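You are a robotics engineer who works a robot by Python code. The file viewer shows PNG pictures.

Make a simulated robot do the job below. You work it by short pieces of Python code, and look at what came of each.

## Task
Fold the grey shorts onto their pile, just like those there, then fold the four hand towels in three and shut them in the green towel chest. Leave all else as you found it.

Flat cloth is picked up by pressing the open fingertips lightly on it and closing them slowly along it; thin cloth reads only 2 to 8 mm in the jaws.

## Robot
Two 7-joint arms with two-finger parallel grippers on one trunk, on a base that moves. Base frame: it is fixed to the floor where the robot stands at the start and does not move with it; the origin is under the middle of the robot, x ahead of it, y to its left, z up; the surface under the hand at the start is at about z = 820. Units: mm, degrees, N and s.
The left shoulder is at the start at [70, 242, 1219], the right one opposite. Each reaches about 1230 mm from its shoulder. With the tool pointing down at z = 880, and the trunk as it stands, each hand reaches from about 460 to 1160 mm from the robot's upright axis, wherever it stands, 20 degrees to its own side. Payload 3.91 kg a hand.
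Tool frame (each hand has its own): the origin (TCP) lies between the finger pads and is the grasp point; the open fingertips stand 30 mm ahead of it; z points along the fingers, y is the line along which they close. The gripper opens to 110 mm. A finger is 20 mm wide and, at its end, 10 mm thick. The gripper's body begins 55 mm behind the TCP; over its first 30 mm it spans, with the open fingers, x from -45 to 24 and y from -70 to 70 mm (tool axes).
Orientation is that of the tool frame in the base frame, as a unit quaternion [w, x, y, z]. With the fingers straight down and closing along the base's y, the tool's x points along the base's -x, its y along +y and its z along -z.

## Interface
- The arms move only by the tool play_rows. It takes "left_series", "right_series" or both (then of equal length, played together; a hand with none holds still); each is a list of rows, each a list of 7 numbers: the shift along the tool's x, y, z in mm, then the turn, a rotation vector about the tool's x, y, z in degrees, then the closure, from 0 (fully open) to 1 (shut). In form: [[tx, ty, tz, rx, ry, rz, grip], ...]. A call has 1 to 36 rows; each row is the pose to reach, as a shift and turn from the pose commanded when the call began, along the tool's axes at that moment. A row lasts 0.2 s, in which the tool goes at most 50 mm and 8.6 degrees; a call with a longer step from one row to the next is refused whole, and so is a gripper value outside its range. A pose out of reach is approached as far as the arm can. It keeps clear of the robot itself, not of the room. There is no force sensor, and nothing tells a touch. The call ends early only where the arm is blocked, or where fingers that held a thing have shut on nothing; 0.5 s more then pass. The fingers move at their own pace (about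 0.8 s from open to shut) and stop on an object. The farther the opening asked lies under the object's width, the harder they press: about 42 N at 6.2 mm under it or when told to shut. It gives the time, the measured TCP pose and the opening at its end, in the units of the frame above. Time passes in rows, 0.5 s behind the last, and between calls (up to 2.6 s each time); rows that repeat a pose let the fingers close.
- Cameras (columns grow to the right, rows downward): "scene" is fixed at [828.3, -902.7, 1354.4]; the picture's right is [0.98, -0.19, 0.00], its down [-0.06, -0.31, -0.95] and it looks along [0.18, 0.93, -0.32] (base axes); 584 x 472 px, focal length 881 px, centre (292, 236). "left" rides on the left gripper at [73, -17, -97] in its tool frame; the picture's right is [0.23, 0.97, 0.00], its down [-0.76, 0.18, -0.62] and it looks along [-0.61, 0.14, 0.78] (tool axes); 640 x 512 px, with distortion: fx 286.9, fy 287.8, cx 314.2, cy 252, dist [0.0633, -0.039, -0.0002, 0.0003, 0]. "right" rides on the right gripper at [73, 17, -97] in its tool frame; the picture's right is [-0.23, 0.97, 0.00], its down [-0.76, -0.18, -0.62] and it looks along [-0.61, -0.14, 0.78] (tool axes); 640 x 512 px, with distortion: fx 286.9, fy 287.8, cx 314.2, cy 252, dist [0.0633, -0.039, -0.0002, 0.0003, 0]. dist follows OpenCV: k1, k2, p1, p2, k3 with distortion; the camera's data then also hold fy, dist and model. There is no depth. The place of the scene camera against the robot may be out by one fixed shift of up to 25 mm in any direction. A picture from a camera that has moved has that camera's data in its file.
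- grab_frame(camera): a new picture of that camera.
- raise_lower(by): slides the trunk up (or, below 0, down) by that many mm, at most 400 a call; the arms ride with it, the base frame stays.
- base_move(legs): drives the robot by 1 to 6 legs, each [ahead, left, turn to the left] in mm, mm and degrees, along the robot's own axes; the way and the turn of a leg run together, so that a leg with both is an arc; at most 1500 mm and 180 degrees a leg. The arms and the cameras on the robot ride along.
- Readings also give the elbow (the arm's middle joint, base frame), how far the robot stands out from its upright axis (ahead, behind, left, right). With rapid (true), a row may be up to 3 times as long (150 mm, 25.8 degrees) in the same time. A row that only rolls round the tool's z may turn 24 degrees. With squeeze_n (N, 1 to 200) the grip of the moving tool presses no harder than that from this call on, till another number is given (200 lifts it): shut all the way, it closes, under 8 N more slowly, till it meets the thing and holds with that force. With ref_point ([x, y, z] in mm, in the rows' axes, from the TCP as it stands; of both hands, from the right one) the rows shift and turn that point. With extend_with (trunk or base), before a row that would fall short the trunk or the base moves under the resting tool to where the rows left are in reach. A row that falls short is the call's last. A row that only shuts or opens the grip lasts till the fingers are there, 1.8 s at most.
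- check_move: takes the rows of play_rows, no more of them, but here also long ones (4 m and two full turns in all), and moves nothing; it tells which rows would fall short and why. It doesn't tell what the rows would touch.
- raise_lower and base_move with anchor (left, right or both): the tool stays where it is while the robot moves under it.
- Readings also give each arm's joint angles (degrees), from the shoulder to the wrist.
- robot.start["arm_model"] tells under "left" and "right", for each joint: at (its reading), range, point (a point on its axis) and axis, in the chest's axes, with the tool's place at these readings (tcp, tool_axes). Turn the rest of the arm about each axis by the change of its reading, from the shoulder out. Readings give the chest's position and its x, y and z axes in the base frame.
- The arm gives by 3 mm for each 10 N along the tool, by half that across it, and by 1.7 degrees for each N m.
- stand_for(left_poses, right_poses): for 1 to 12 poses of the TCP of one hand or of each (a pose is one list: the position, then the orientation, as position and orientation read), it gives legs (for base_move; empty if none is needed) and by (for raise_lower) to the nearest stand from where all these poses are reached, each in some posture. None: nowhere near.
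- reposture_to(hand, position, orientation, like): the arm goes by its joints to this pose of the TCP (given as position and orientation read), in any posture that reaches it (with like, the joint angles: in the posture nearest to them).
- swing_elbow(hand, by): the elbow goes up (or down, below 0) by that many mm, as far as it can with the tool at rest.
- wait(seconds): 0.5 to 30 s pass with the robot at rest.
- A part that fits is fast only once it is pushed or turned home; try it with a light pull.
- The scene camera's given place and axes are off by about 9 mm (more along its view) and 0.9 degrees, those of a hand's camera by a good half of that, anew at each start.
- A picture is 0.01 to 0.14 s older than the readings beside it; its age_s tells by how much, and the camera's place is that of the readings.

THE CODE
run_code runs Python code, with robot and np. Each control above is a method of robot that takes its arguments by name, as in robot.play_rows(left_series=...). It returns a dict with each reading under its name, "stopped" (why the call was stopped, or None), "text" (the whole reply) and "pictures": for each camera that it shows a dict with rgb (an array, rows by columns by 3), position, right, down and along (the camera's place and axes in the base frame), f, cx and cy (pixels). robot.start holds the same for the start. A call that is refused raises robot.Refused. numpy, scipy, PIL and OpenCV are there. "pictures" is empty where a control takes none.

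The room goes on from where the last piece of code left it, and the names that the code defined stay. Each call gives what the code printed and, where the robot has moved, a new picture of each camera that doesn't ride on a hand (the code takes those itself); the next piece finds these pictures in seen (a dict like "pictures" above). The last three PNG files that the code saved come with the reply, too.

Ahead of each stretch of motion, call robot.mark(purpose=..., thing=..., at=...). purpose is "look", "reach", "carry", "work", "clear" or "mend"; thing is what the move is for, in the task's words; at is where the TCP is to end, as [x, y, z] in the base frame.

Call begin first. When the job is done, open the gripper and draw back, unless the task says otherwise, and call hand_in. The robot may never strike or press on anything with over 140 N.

Request:
begin()

```text
The code runs in /workdir/runs/start0.
time_s: 0.0
left_position: [631.1, 113.6, 1209.0]
left_orientation: [0.0, -0.001, 1.0, -0.001]
left_opening: 110.0
left_joint angles: [104.9, 43.6, -85.4, 119.0, -73.7, 97.2, -103.0]
left_elbow: [472.0, 589.0, 1329.0]
right_position: [730.3, -372.6, 1104.2]
right_orientation: [-0.001, 0.0, 1.0, 0.0]
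right_opening: 110.0
right_joint angles: [92.6, 62.5, -84.2, 108.8, -86.6, 97.1, -133.4]
right_elbow: [352.0, -705.0, 1236.0]
trunk travel left (down, up): [-664.0, 276.0]
robot x, y, heading: [0.0, -3.3, -0.1]
stands out: [790.0, 270.0, 670.0, 790.0]
chest position: [11.1, -1.8, 1218.2]
chest axes: [[1.0, 0.0, -0.0091], [0.0, 1.0, 0.0015], [0.0091, -0.0015, 1.0]]
at 0 s; pictures: scene
```

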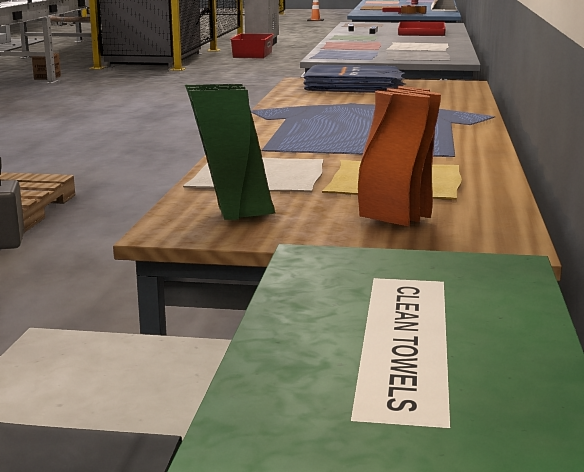

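```python
from PIL import Image
import cv2, json
print(robot.start.keys())
print(robot.start['arm_model'])
def save(p,name,scale=1):
    im=Image.fromarray(p['rgb'])
    if scale!=1: im=im.resize((int(im.width*scale),int(im.height*scale)),Image.LANCZOS)
    im.save(name+'.png')
P={}
for c in ['left','right','scene']:
    r=robot.grab_frame(camera=c)
    p=r['pictures'][c]; P[c+'0']=p
    print(c,{k:v for k,v in p.items() if k!='rgb'})
    save(p,c+'0',2)
print(r['text'])
```

```text
dict_keys(['stopped', 'text', 'time_s', 'left_position', 'left_orientation', 'left_opening', 'left_joint angles', 'left_elbow', 'right_position', 'right_orientation', 'right_opening', 'right_joint angles', 'right_elbow', 'trunk travel left (down, up)', 'robot x, y, heading', 'stands out', 'chest position', 'chest axes', 'pictures', 'arm_model'])
{'left': {'at': [104.87, 43.61, -85.42, 119.01, -73.73, 97.25, -102.96], 'range': [[-66.0, 170.0], [-23.0, 147.0], [-147.0, 147.0], [2.0, 144.0], [-164.0, 164.0], [-115.0, 115.0], [-172.0, 172.0]], 'point': [[58.9, 157.6, 1.1], [58.9, 244.3, 0.9], [172.1, 356.2, 32.0], [460.2, 590.7, 114.0], [530.0, 445.8, 146.5], [605.5, 118.1, 192.4], [606.5, 117.8, 137.4]], 'axis': [[0.0, -1.0, 0.0015], [-0.2654, 0.0014, 0.9641], [-0.6981, -0.69, -0.1912], [0.3177, -0.0592, -0.9463], [-0.2225, 0.9655, -0.1352], [0.9738, 0.2268, 0.0166], [-0.0182, 0.0051, 0.9998]], 'slides': [False, False, False, False, False, False, False], 'tcp': [609.0, 117.1, 2.4], 'tool_axes': [[-0.9998, -0.0025, -0.0182], [-0.0025, 1.0, -0.0051], [0.0182, -0.0051, -0.9998]]}, 'right': {'at': [92.64, 62.47, -84.15, 108.82, -86.57, 97.12, -133.39], 'range': [[-66.0, 170.0], [-23.0, 147.0], [-147.0, 147.0], [2.0, 144.0], [-164.0, 164.0], [-115.0, 115.0], [-172.0, 172.0]], 'point': [[58.9, -154.1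, 1.5], [58.9, -240.7, 1.6], [133.7, -384.6, 6.0], [340.9, -703.2, 21.7], [476.2, -613.6, 45.7], [706.8, -368.7, 90.8], [707.8, -368.9, 35.8]], 'axis': [[0.0, -1.0, 0.0015], [0.0551, -0.0015, -0.9985], [0.4614, -0.8868, 0.0268], [-0.145, -0.0456, 0.9884], [0.6796, 0.7214, 0.133], [-0.7265, 0.687, -0.0144], [0.0167, -0.0033, -0.9999]], 'slides': [False, False, False, False, False, False, False], 'tcp': [710.0, -369.4, -99.2], 'tool_axes': [[-0.9999, 0.0001, -0.0167], [0.0001, 1.0, -0.0033], [0.0167, -0.0033, -0.9999]]}}
left {'position': array([ 559. ,   96.7, 1306.9]), 'right': array([-0.2289,  0.9735, -0.0028]), 'down': array([0.7608, 0.1807, 0.6232]), 'along': array([ 0.6073,  0.1406, -0.782 ]), 'f': 286.9, 'cx': 314.2, 'cy': 252.0, 'fy': 287.8, 'dist': array([ 0.0633, -0.039 , -0.0002,  0.0003,  0.    ]), 'model': 'radial', 'age_s': 0.099}
right {'position': array([ 658.2, -356.6, 1202.9]), 'right': array([ 0.2281,  0.9736, -0.0014]), 'down': array([ 0.7619, -0.1776,  0.623 ]), 'along': array([ 0.6063, -0.1431, -0.7822]), 'f': 286.9, 'cx': 314.2, 'cy': 252.0, 'fy': 287.8, 'dist': array([ 0.0633, -0.039 , -0.0002,  0.0003,  0.    ]), 'model': 'radial', 'age_s': 0.075}
scene {'position': array([ 828.3, -902.7, 1354.4]), 'right': array([ 0.9824, -0.1866,  0.    ]), 'down': array([-0.0593, -0.3123, -0.9481]), 'along': array([ 0.1769,  0.9315, -0.3179]), 'f': 880.8, 'cx': 292.0, 'cy': 236.0, 'age_s': 0.096}
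taken
at 0 s; pictures: left0.png, right0.png, scene0.png
```

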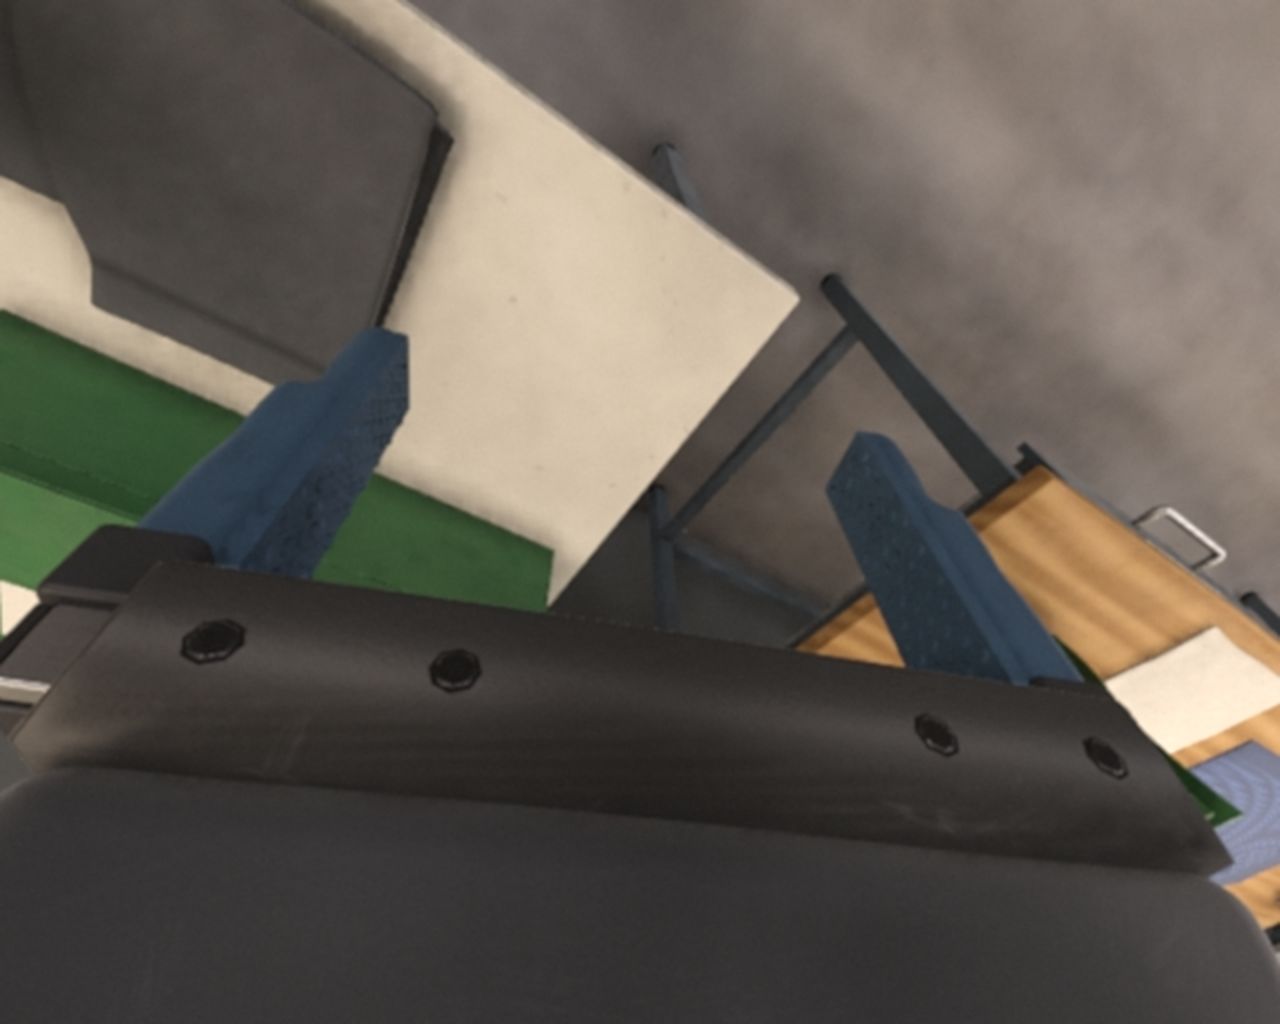

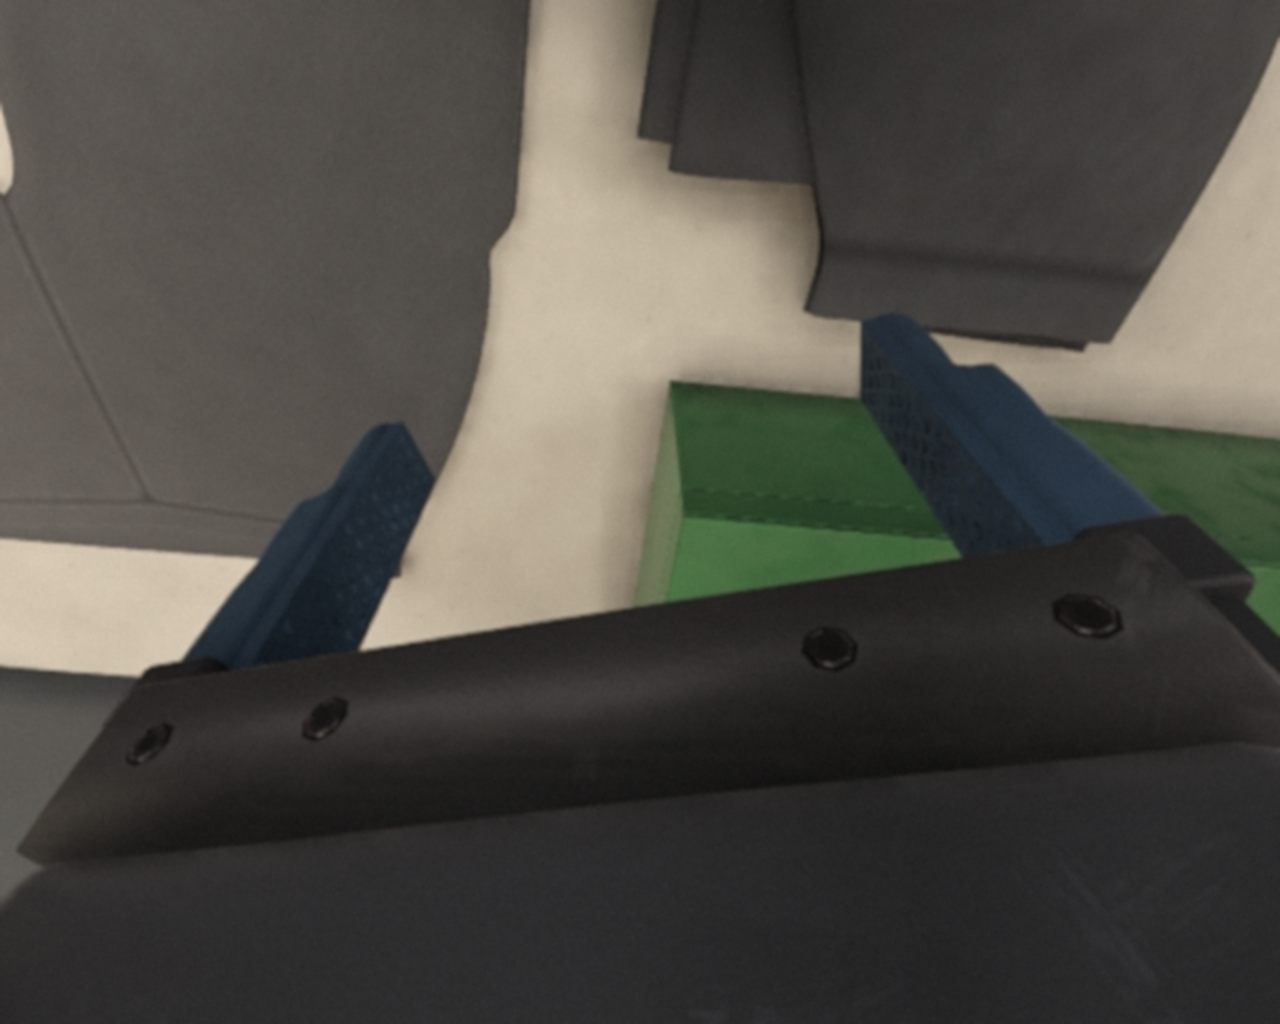

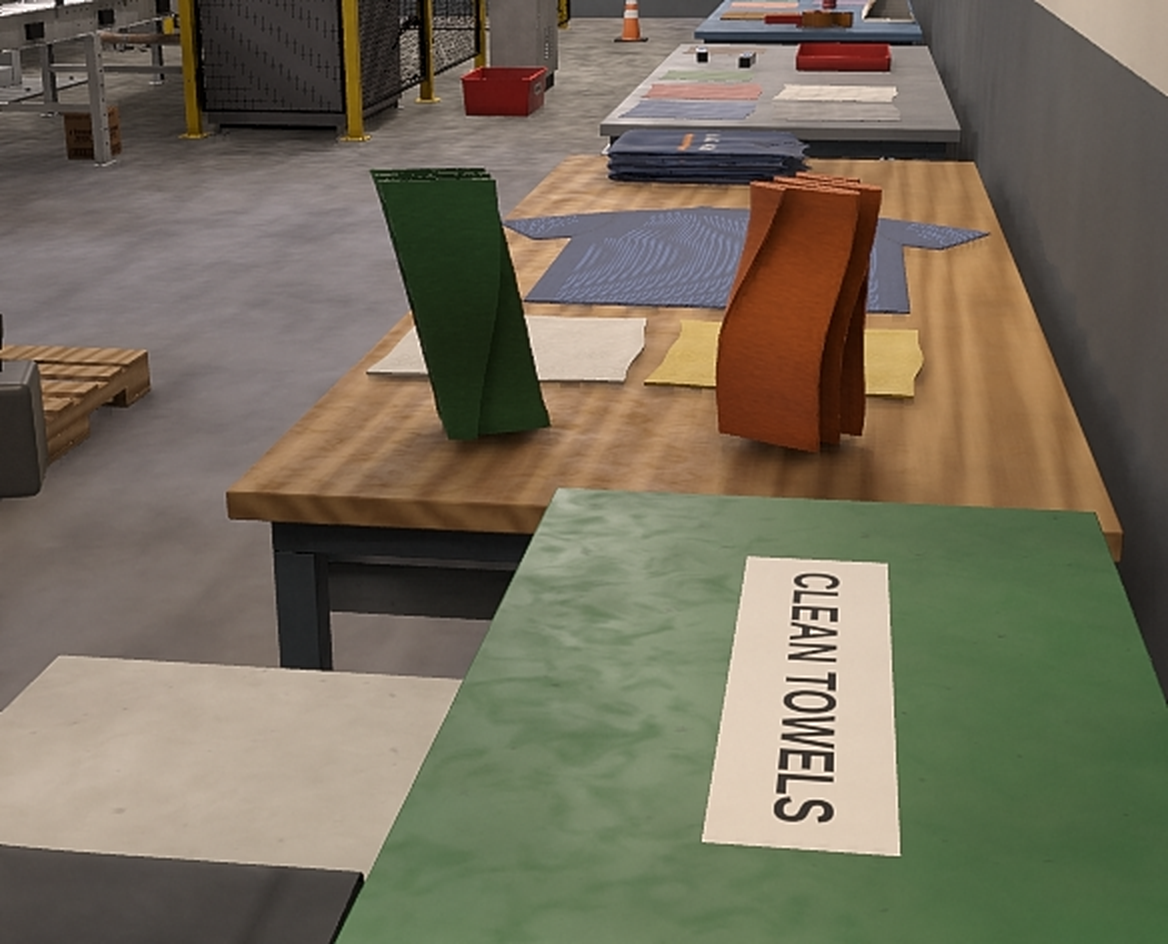

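```python
from scipy.spatial.transform import Rotation as Rot
def K(p): return np.array([[p['f'],0,p['cx']],[0,p.get('fy',p['f']),p['cy']],[0,0,1.]])
def Rc(p):
    M=np.array([p['right'],p['down'],p['along']],float)
    u,s,vt=np.linalg.svd(M); return u@vt
def proj(p,X):
    X=np.atleast_2d(np.array(X,float)); c=(X-p['position'])@Rc(p).T
    z=c[:,2]; x=c[:,0]/z; y=c[:,1]/z
    if 'dist' in p and p['dist'] is not None:
        k1,k2,p1,p2,k3=p['dist']; r2=x*x+y*y
        f=1+k1*r2+k2*r2**2+k3*r2**3
        xd=x*f+2*p1*x*y+p2*(r2+2*x*x); yd=y*f+p1*(r2+2*y*y)+2*p2*x*y
        bad=(r2>2.9)
        x,y=xd,yd
    else: bad=np.zeros(len(x),bool)
    uv=np.stack([p['f']*x+p['cx'],p.get('fy',p['f'])*y+p['cy']],1)
    uv[(z<=0)|bad]=-1e4
    return uv
def ray(p,uv):
    uv=np.atleast_2d(np.array(uv,float))
    xd=(uv[:,0]-p['cx'])/p['f']; yd=(uv[:,1]-p['cy'])/p.get('fy',p['f'])
    x,y=xd.copy(),yd.copy()
    if 'dist' in p and p['dist'] is not None:
        k1,k2,p1,p2,k3=p['dist']
        for i in range(50):
            r2=x*x+y*y; f=1+k1*r2+k2*r2**2+k3*r2**3
            x=(xd-2*p1*x*y-p2*(r2+2*x*x))/f; y=(yd-p1*(r2+2*y*y)-2*p2*x*y)/f
    d=np.stack([x,y,np.ones_like(x)],1)@Rc(p)
    return d/np.linalg.norm(d,axis=1,keepdims=True)
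def onz(p,uv,z):
    d=ray(p,uv); t=(z-p['position'][2])/d[:,2]
    return np.round(p['position']+d*t[:,None],1)
def tri(obs):
    A=np.zeros((3,3));b=np.zeros(3)
    for p,uv in obs:
        d=ray(p,uv)[0]; M=np.eye(3)-np.outer(d,d); A+=M; b+=M@p['position']
    X=np.linalg.solve(A,b)
    return np.round(X,1),[np.round(proj(p,X)[0]-uv,1) for p,uv in obs]
def ortho(p,z,xr,yr,s=1.0,grid=100,name=None):
    # picture: up = +x, left = +y
    xs=np.arange(xr[1],xr[0],-1/s); ys=np.arange(yr[1],yr[0],-1/s)
    Y,X=np.meshgrid(ys,xs)
    uv=proj(p,np.stack([X.ravel(),Y.ravel(),np.full(X.size,z)],1)).astype(np.float32)
    im=cv2.remap(p['rgb'],uv[:,0].reshape(X.shape),uv[:,1].reshape(X.shape),cv2.INTER_CUBIC)
    im=np.ascontiguousarray(im)
    if grid:
        ov=im.copy()
        for x in range(int(np.ceil(xr[0]/grid))*grid,int(xr[1])+1,grid):
            r=int((xr[1]-x)*s); cv2.line(ov,(0,r),(im.shape[1],r),(0,255,255),1)
        for y in range(int(np.ceil(yr[0]/grid))*grid,int(yr[1])+1,grid):
            c=int((yr[1]-y)*s); cv2.line(ov,(c,0),(c,im.shape[0]),(0,255,255),1)
        im=cv2.addWeighted(ov,.3,im,.7,0)
        for x in range(int(np.ceil(xr[0]/grid))*grid,int(xr[1])+1,grid):
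            r=int((xr[1]-x)*s); cv2.putText(im,str(x),(2,r-2),0,.45,(255,60,60),1)
        for y in range(int(np.ceil(yr[0]/grid))*grid,int(yr[1])+1,grid):
            c=int((yr[1]-y)*s); cv2.putText(im,str(y),(c+2,12),0,.45,(255,60,60),1)
    if name: Image.fromarray(im).save(name+'.png')
    return im
ortho(P['left0'],820,(200,1400),(-600,1300),.7,name='a');
ortho(P['right0'],820,(200,1400),(-1300,300),.8,name='b');
Image.fromarray(P['scene0']['rgb'][0:260,150:510]).resize((1440,1040),Image.LANCZOS).save('c.png')
```

```text
at 0 s; pictures: a.png, b.png, c.png
```

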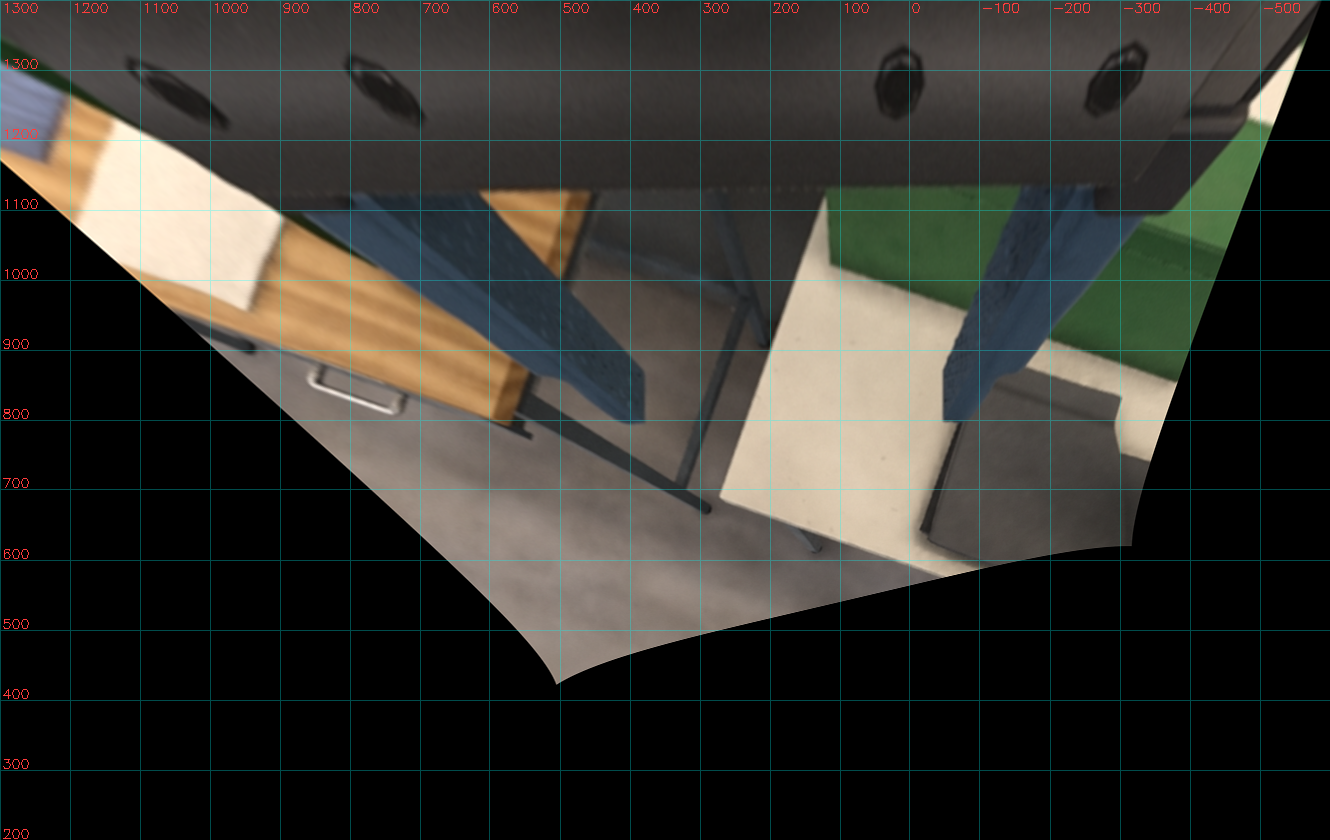

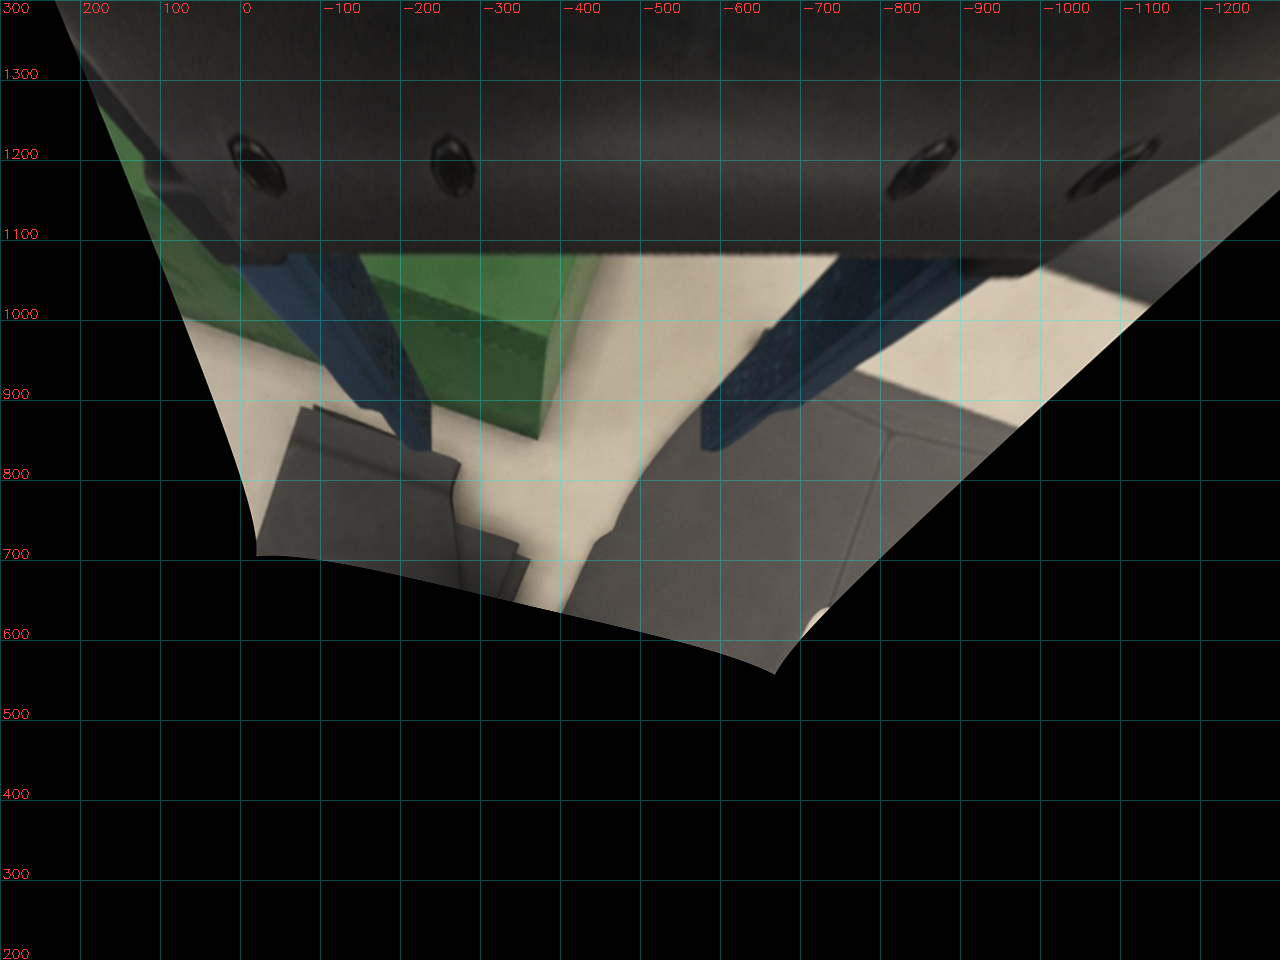

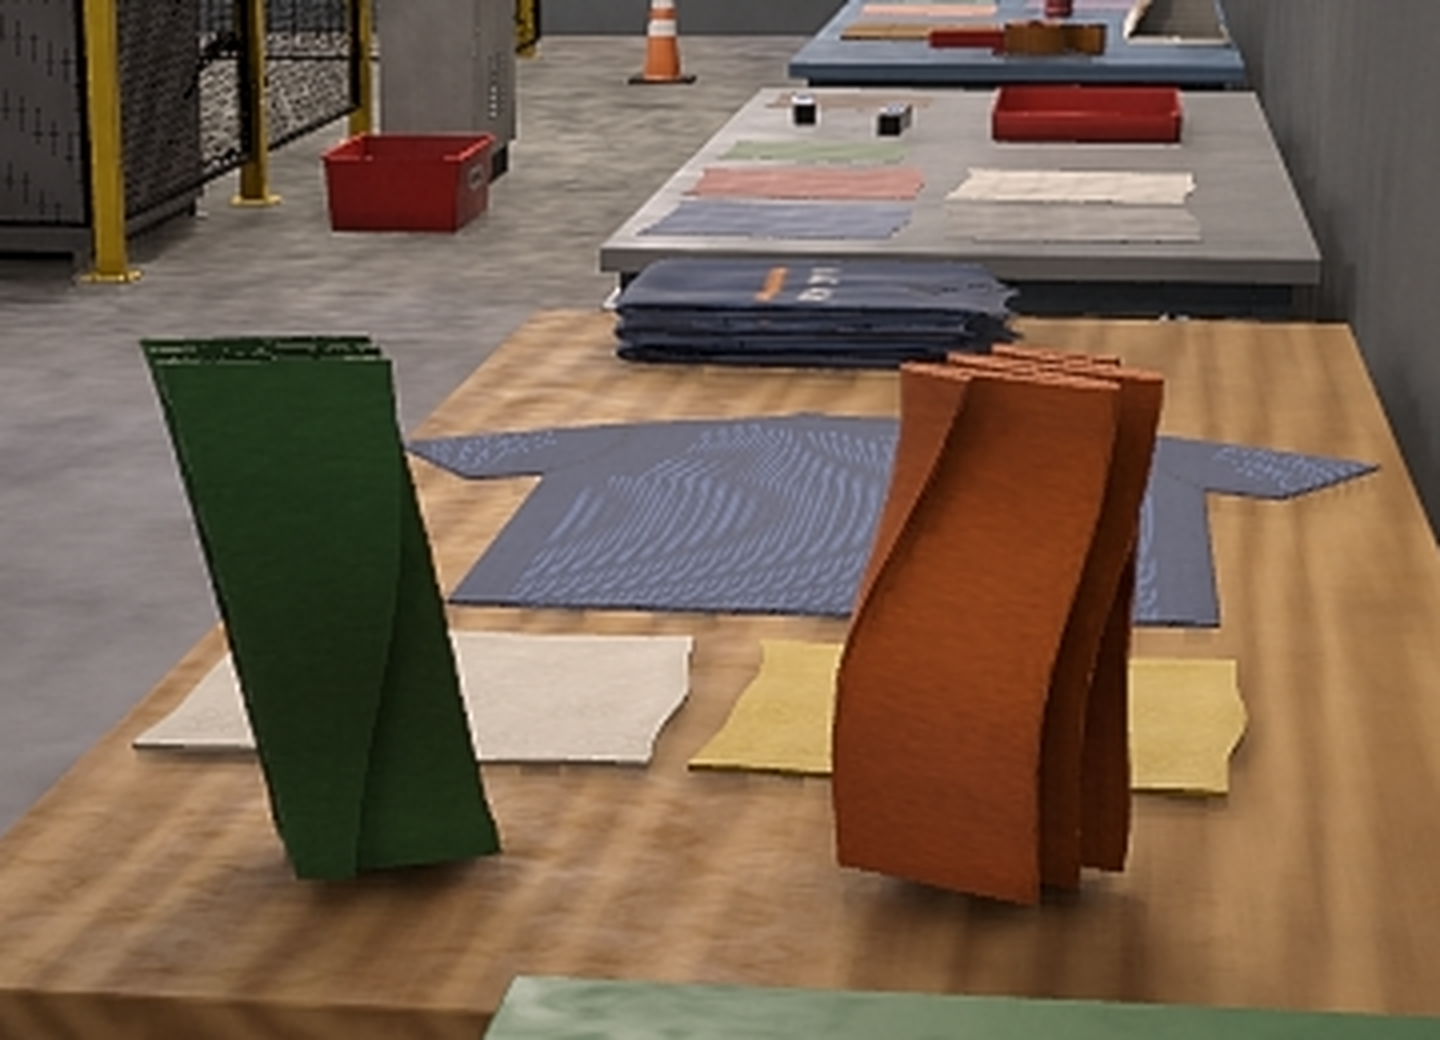

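```python
L0,R0,S0=P['left0'],P['right0'],P['scene0']
print('table corner tri',tri([(L0,np.array([799,297])/2),(S0,np.array([57,657])/2)]))
print('wood corner top',tri([(L0,np.array([1040,466])/2),(S0,np.array([227,492])/2)]))
print('white towel corner',tri([(L0,np.array([1216,628])/2),(S0,np.array([368,373])/2)]))
print('pile corner',tri([(L0,np.array([320,378])/2),(R0,np.array([1110,342])/2)]))
print('pile corner R',tri([(L0,np.array([91,303])/2),(R0,np.array([805,310])/2)]))
e=onz(L0,np.array([[799,297],[410,2],[552,605]])/2,820);print(e)
d=e[0]-e[1];print(np.degrees(np.arctan2(d[0],d[1])))
d=e[2]-e[0];print(np.degrees(np.arctan2(d[1],d[0])))
e=onz(R0,np.array([[671,382],[1279,438],[0,666],[140,678]])/2,820);print(e)
d=e[1]-e[0];print(np.degrees(np.arctan2(d[0],d[1])))
print(onz(S0,np.array([[557,488],[1096,513],[335,943],[747,556],[888,563],[900,855],[703,841]])/2,975))
Image.fromarray(L0['rgb'][230:400,0:170]).resize((1020,1020),Image.LANCZOS).save('c.png')
```

```text
table corner tri (array([680.3, 262. , 846.1]), [array([ 0.1, -1.7]), array([ 1.7, -0.9])])
wood corner top (array([786.9, 549.9, 854.1]), [array([0. , 4.7]), array([-3.9,  3.5])])
white towel corner (array([935.3, 894.7, 859.7]), [array([0.7, 2.7]), array([-1.6,  2.5])])
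pile corner (array([ 852.2, -109. ,  858.8]), [array([-1.1,  8.3]), array([ -1.3, -12. ])])
pile corner R (array([ 814. , -279.4,  846.1]), [array([-0.3, -2.3]), array([0.7, 2.8])])
[[ 689.7  272.3  820. ]
 [ 575.9  -42.4  820. ]
 [1117.   127.8  820. ]]
19.880711763389577
-18.683989481827833
[[  851.8  -370.7   820. ]
 [ 1005.6    73.9   820. ]
 [ 1018.  -1137.1   820. ]
 [ 1069.5 -1000.4   820. ]]
19.081983090835404
[[1015.7  179.7  975. ]
 [1342.9   68.2  975. ]
 [ 843.  -322.1  975. ]
 [1105.2   37.   975. ]
 [1183.4   10.6  975. ]
 [1074.6 -301.7  975. ]
 [ 997.9 -275.8  975. ]]
at 0 s; pictures: c.png
```

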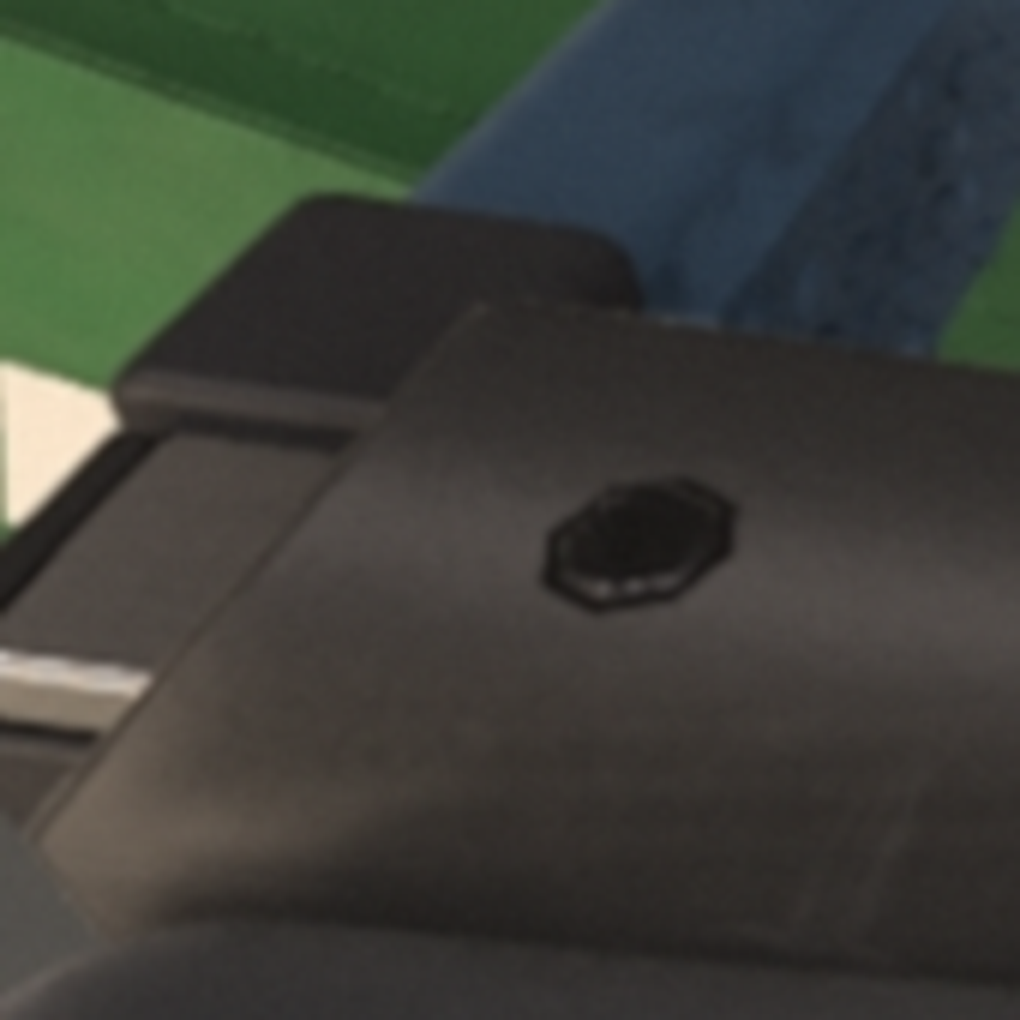

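```python
A0=np.radians(-19.1)
RT=Rot.from_euler('z',A0).as_matrix()   # table frame (u,v,z) -> base frame
def B(t): return RT@np.array(t,float)
def Tb(b): return (np.array(b,float))@RT
def q2R(q): return Rot.from_quat([q[1],q[2],q[3],q[0]]).as_matrix()
def R2q(R):
    q=Rot.from_matrix(R).as_quat(); return [q[3],q[0],q[1],q[2]]
ST={'r':robot.start}
def pose(h,r=None):
    r=r or ST['r']; return Tb(r[h+'_position']), RT.T@q2R(r[h+'_orientation'])
def base(r=None):
    r=r or ST['r']; x,y,hd=r['robot x, y, heading']; t=Tb([x,y,0]); return np.array([t[0],t[1],hd-np.degrees(A0)])
def status(r=None):
    r=r or ST['r']
    print('t',r['time_s'],'stopped',r['stopped'],'base',np.round(base(r),1),'trunk',r['trunk travel left (down, up)'])
    for h in ['left','right']:
        p,R=pose(h,r); print(' ',h,np.round(p,1),'z',np.round(R[:,2],2),'y',np.round(R[:,1],2),'open',r[h+'_opening'],'elbow',np.round(Tb(r[h+'_elbow'])),'q',r[h+'_joint angles'])
def leg_to(u,v,hd,b=None):
    b=base() if b is None else b
    th=np.radians(hd-b[2]); c,s=np.cos(np.radians(b[2])),np.sin(np.radians(b[2]))
    d=np.array([[c,s],[-s,c]])@np.array([u-b[0],v-b[1]])
    if abs(th)>1e-4:
        V=np.array([[np.sin(th)/th,-(1-np.cos(th))/th],[(1-np.cos(th))/th,np.sin(th)/th]]); d=np.linalg.solve(V,d)
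    return [float(d[0]),float(d[1]),float(np.degrees(th))]
def tcam(p):
    q=dict(p)
    for k in ['position','right','down','along']: q[k]=Tb(p[k])
    return q
def snap(c,name=None):
    r=robot.grab_frame(camera=c); p=tcam(r['pictures'][c])
    if name: P[name]=p
    return p
def show(p,name,s=2,rot=True):
    a=p['rgb']
    im=Image.fromarray(a[::-1,::-1].copy() if rot else a); im=im.resize((int(im.width*s),int(im.height*s)),Image.LANCZOS); im.save(name+'.png')
for k in ['left0','right0','scene0']: P[k]=tcam(P[k])
def mark(purpose,thing,at): robot.mark(purpose=purpose,thing=thing,at=[float(x) for x in B(at)])
lg=leg_to(50,-330,0);print(lg)
mark('reach','grey shorts',[681,-216,1209])
ST['r']=robot.base_move(legs=[lg]); status()
pl=snap('left','l1'); pr=snap('right','r1')
show(pl,'a'); show(pr,'b')
ortho(pl,820,(450,1350),(-1000,500),.9,name='c');
```

```text
[-5.727975989193237, -331.99192388523335, -19.0]
t 3.0 stopped None base [ 4.890e+01 -3.274e+02  3.000e-01] trunk [-664.0, 276.0]
  left [ 680.8 -212.6 1209.2] z [ 0.  0. -1.] y [-0.01  1.    0.  ] open 110.0 elbow [ 521.  263. 1329.] q [104.9, 43.5, -85.4, 119.0, -73.7, 97.3, -102.9]
  right [ 782.3 -698.2 1103.8] z [-0.  0. -1.] y [-0.  1.  0.] open 110.0 elbow [  406. -1031.  1236.] q [92.6, 62.5, -84.1, 108.8, -86.5, 97.1, -133.5]
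at 3 s; pictures: scene, a.png, b.png, c.png
```

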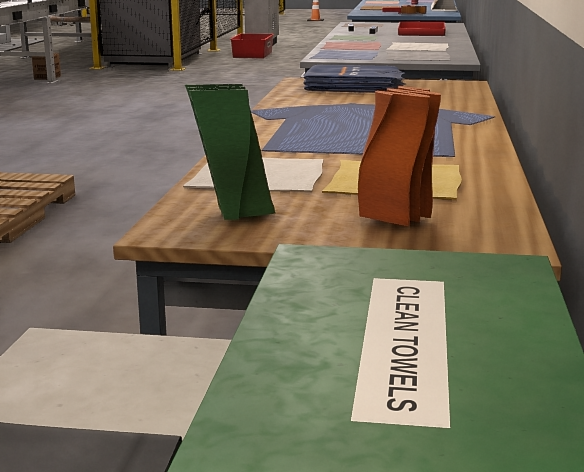

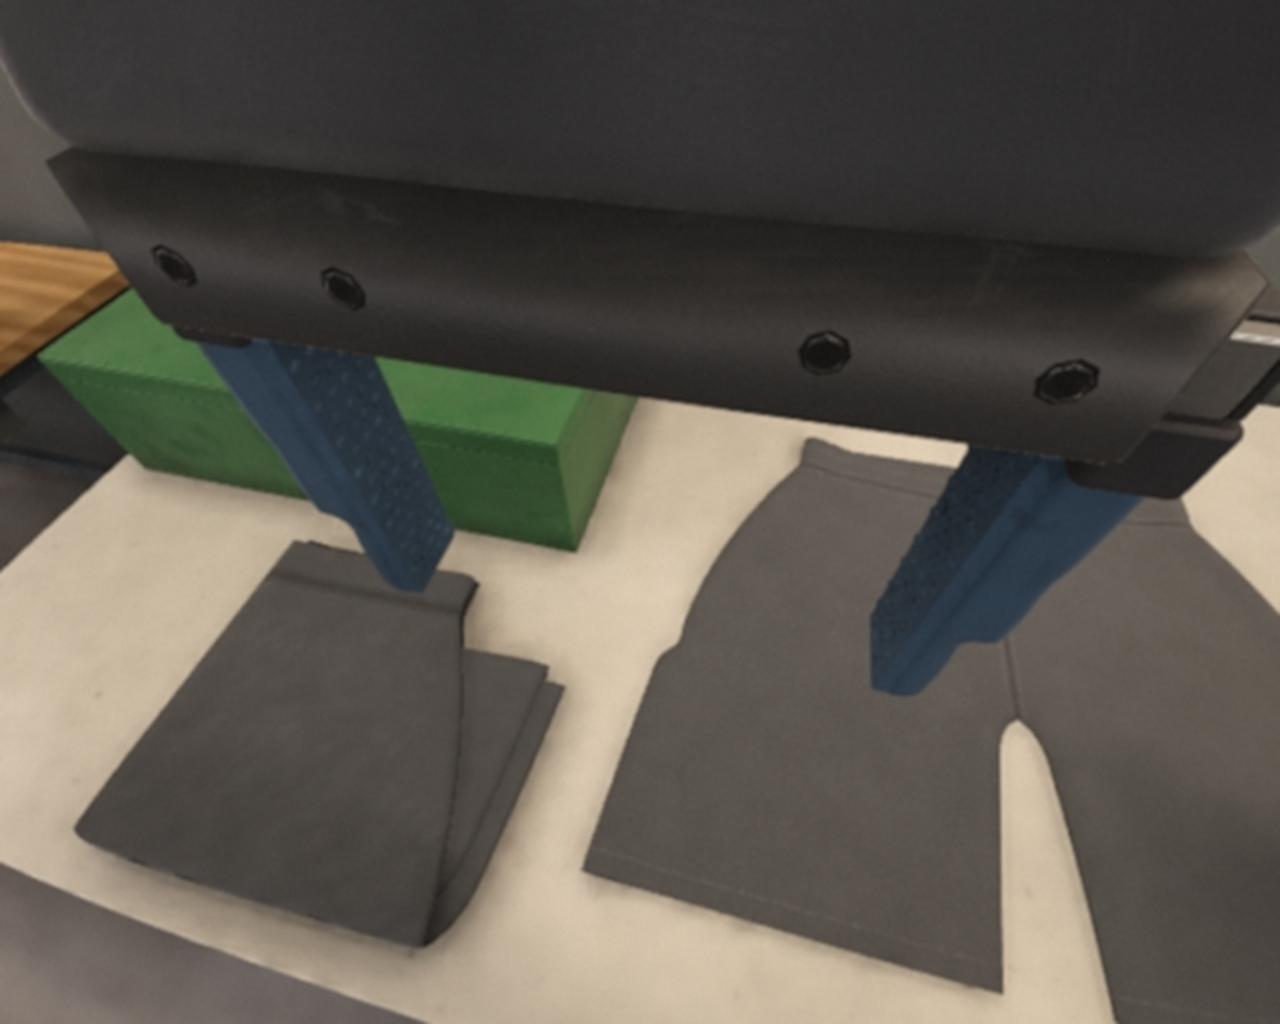

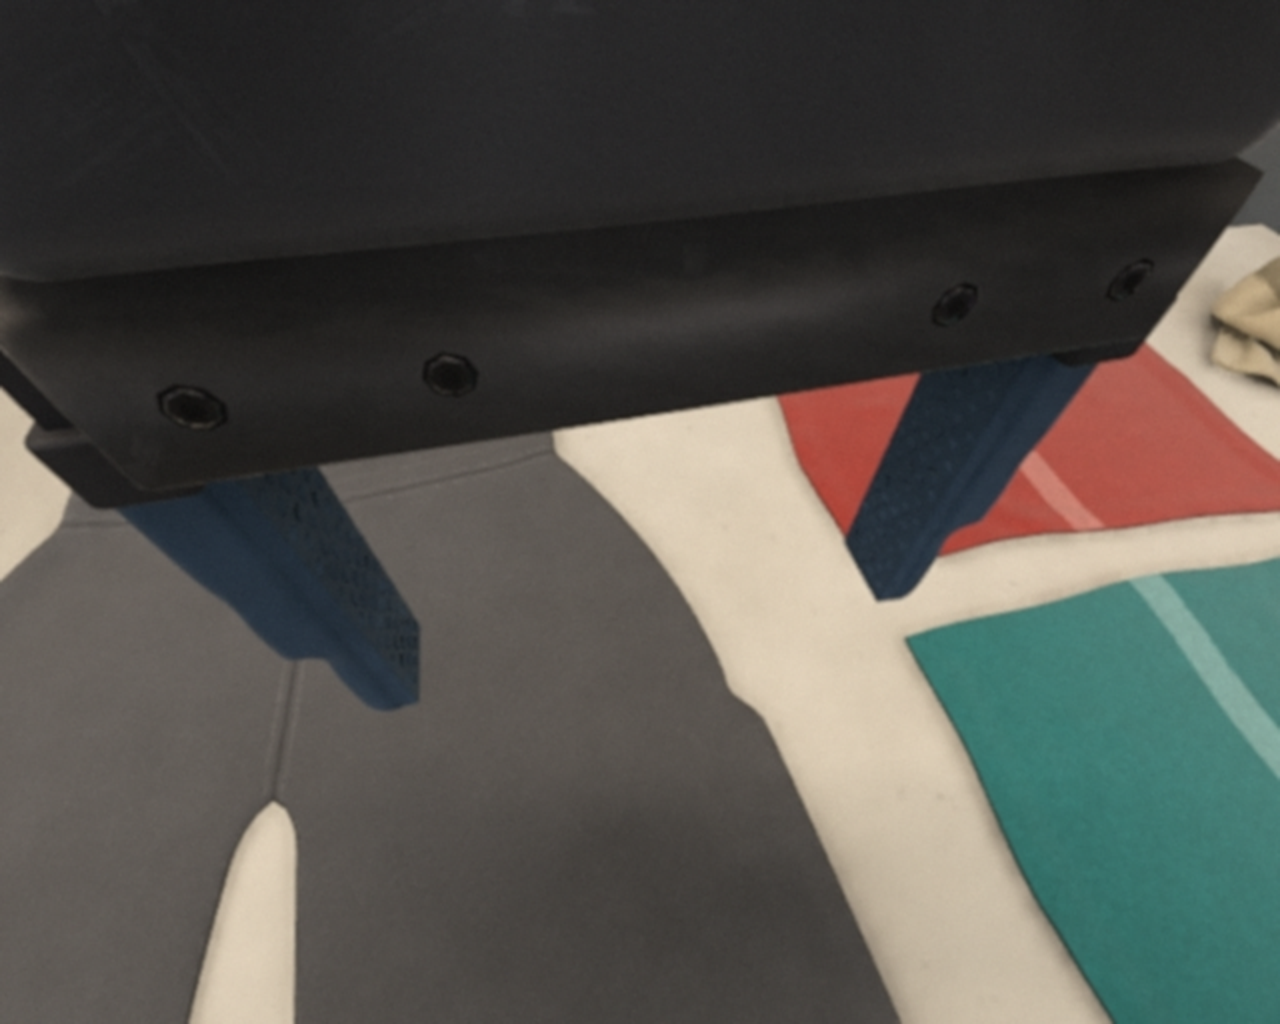

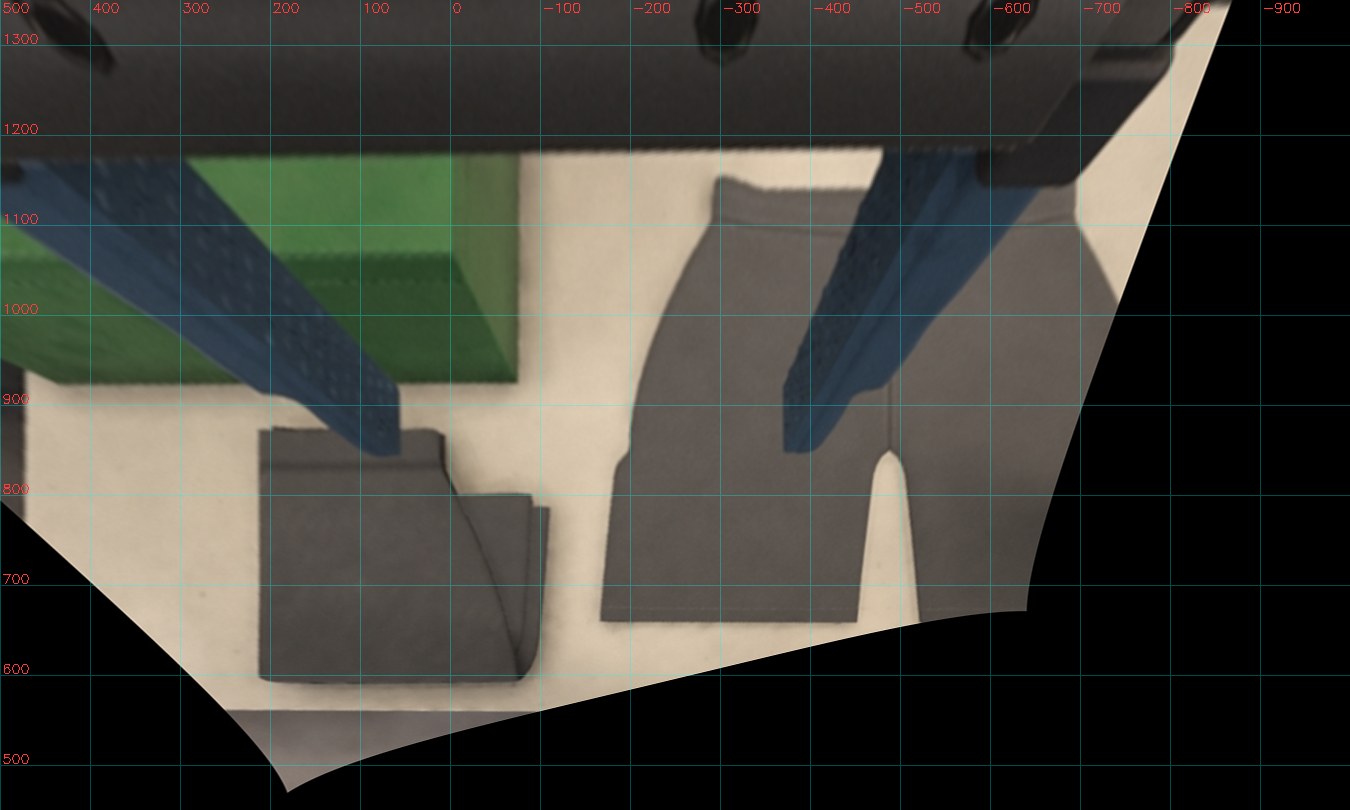

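```python
ortho(P['r1'],820,(550,1400),(-1700,-250),.9,name='a');
ortho(P['l1'],835,(540,920),(-160,280),2.8,grid=50,name='b');
ortho(P['left0'],835,(540,920),(-160,280),2.8,grid=50,name='c');
def r2(x,y): return np.array([640-x/2-0.5,512-y/2-0.5])  # from rotated 2x picture
def n2(x,y): return np.array([x/2-0.25,y/2-0.25])
l1,r1=P['l1'],P['r1']
print('crotch',tri([(l1,r2(1018,718)),(r1,r2(274,801))]), tri([(l1,r2(1018,718)),(r1,r2(274,801)),(P['right0'],n2(5,195))]))
print('waist L',tri([(l1,r2(806,438)),(P['right0'],n2(401,576))]))
print('chest bottom',tri([(l1,r2(577,551)),(P['right0'],n2(671,382))]))
print('chest top',tri([(l1,r2(557,446)),(P['right0'],n2(683,517))]))
print('chest bottom L',tri([(l1,r2(146,468)),(P['left0'],n2(553,550))]))
print('pile waist R',tri([(l1,r2(478,583)),(P['right0'],n2(805,310)),(P['left0'],n2(91,303))]))
print('pile waist L',tri([(l1,r2(293,542)),(P['right0'],n2(1110,342))]))
print('pile hem 1',tri([(l1,r2(548,667)),(P['right0'],n2(670,171))]))
print('pile hem 2',tri([(l1,r2(564,688)),(P['right0'],n2(639,137))]))
print('pile near L',tri([(l1,r2(76,829)),(P['left0'],n2(438,110))]))
```

```text
crotch (array([ 846.1, -483.9,  827.1]), [array([-0.1, -1.1]), array([0.2, 1.5])]) (array([ 847.1, -482.9,  823.8]), [array([ 1.6, -1. ]), array([-0.4,  1.5]), array([-2.1,  0.3])])
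waist L (array([1146.3, -293. ,  824.1]), [array([ 0.1, -0.4]), array([-0.1,  0.5])])
chest bottom (array([930.5, -71.9, 812.9]), [array([ 0.5, -0.4]), array([-0.7,  0.7])])
chest top (array([927.6, -73.4, 970.3]), [array([-0.2,  0.3]), array([ 0.3, -0.5])])
chest bottom L (array([929.5, 442.9, 816.2]), [array([0.1, 1. ]), array([ 0.2, -0.9])])
pile waist R (array([8.601e+02, 7.000e-01, 8.424e+02]), [array([0.7, 2.3]), array([-0.9,  1.5]), array([ 0.5, -3.7])])
pile waist L (array([859.9, 197.3, 841.6]), [array([1.6, 0.7]), array([-2.7, -0.7])])
pile hem 1 (array([793.3, -94. , 837.1]), [array([ 0.2, -0.1]), array([-0.2,  0.2])])
pile hem 2 (array([ 780. , -112.7,  833.6]), [array([ 0.2, -0.1]), array([-0.3,  0.2])])
pile near L (array([597.7, 187.9, 844.6]), [array([ 0.2, -0.6]), array([-0.1,  0.7])])
at 3 s; pictures: a.png, b.png, c.png
```

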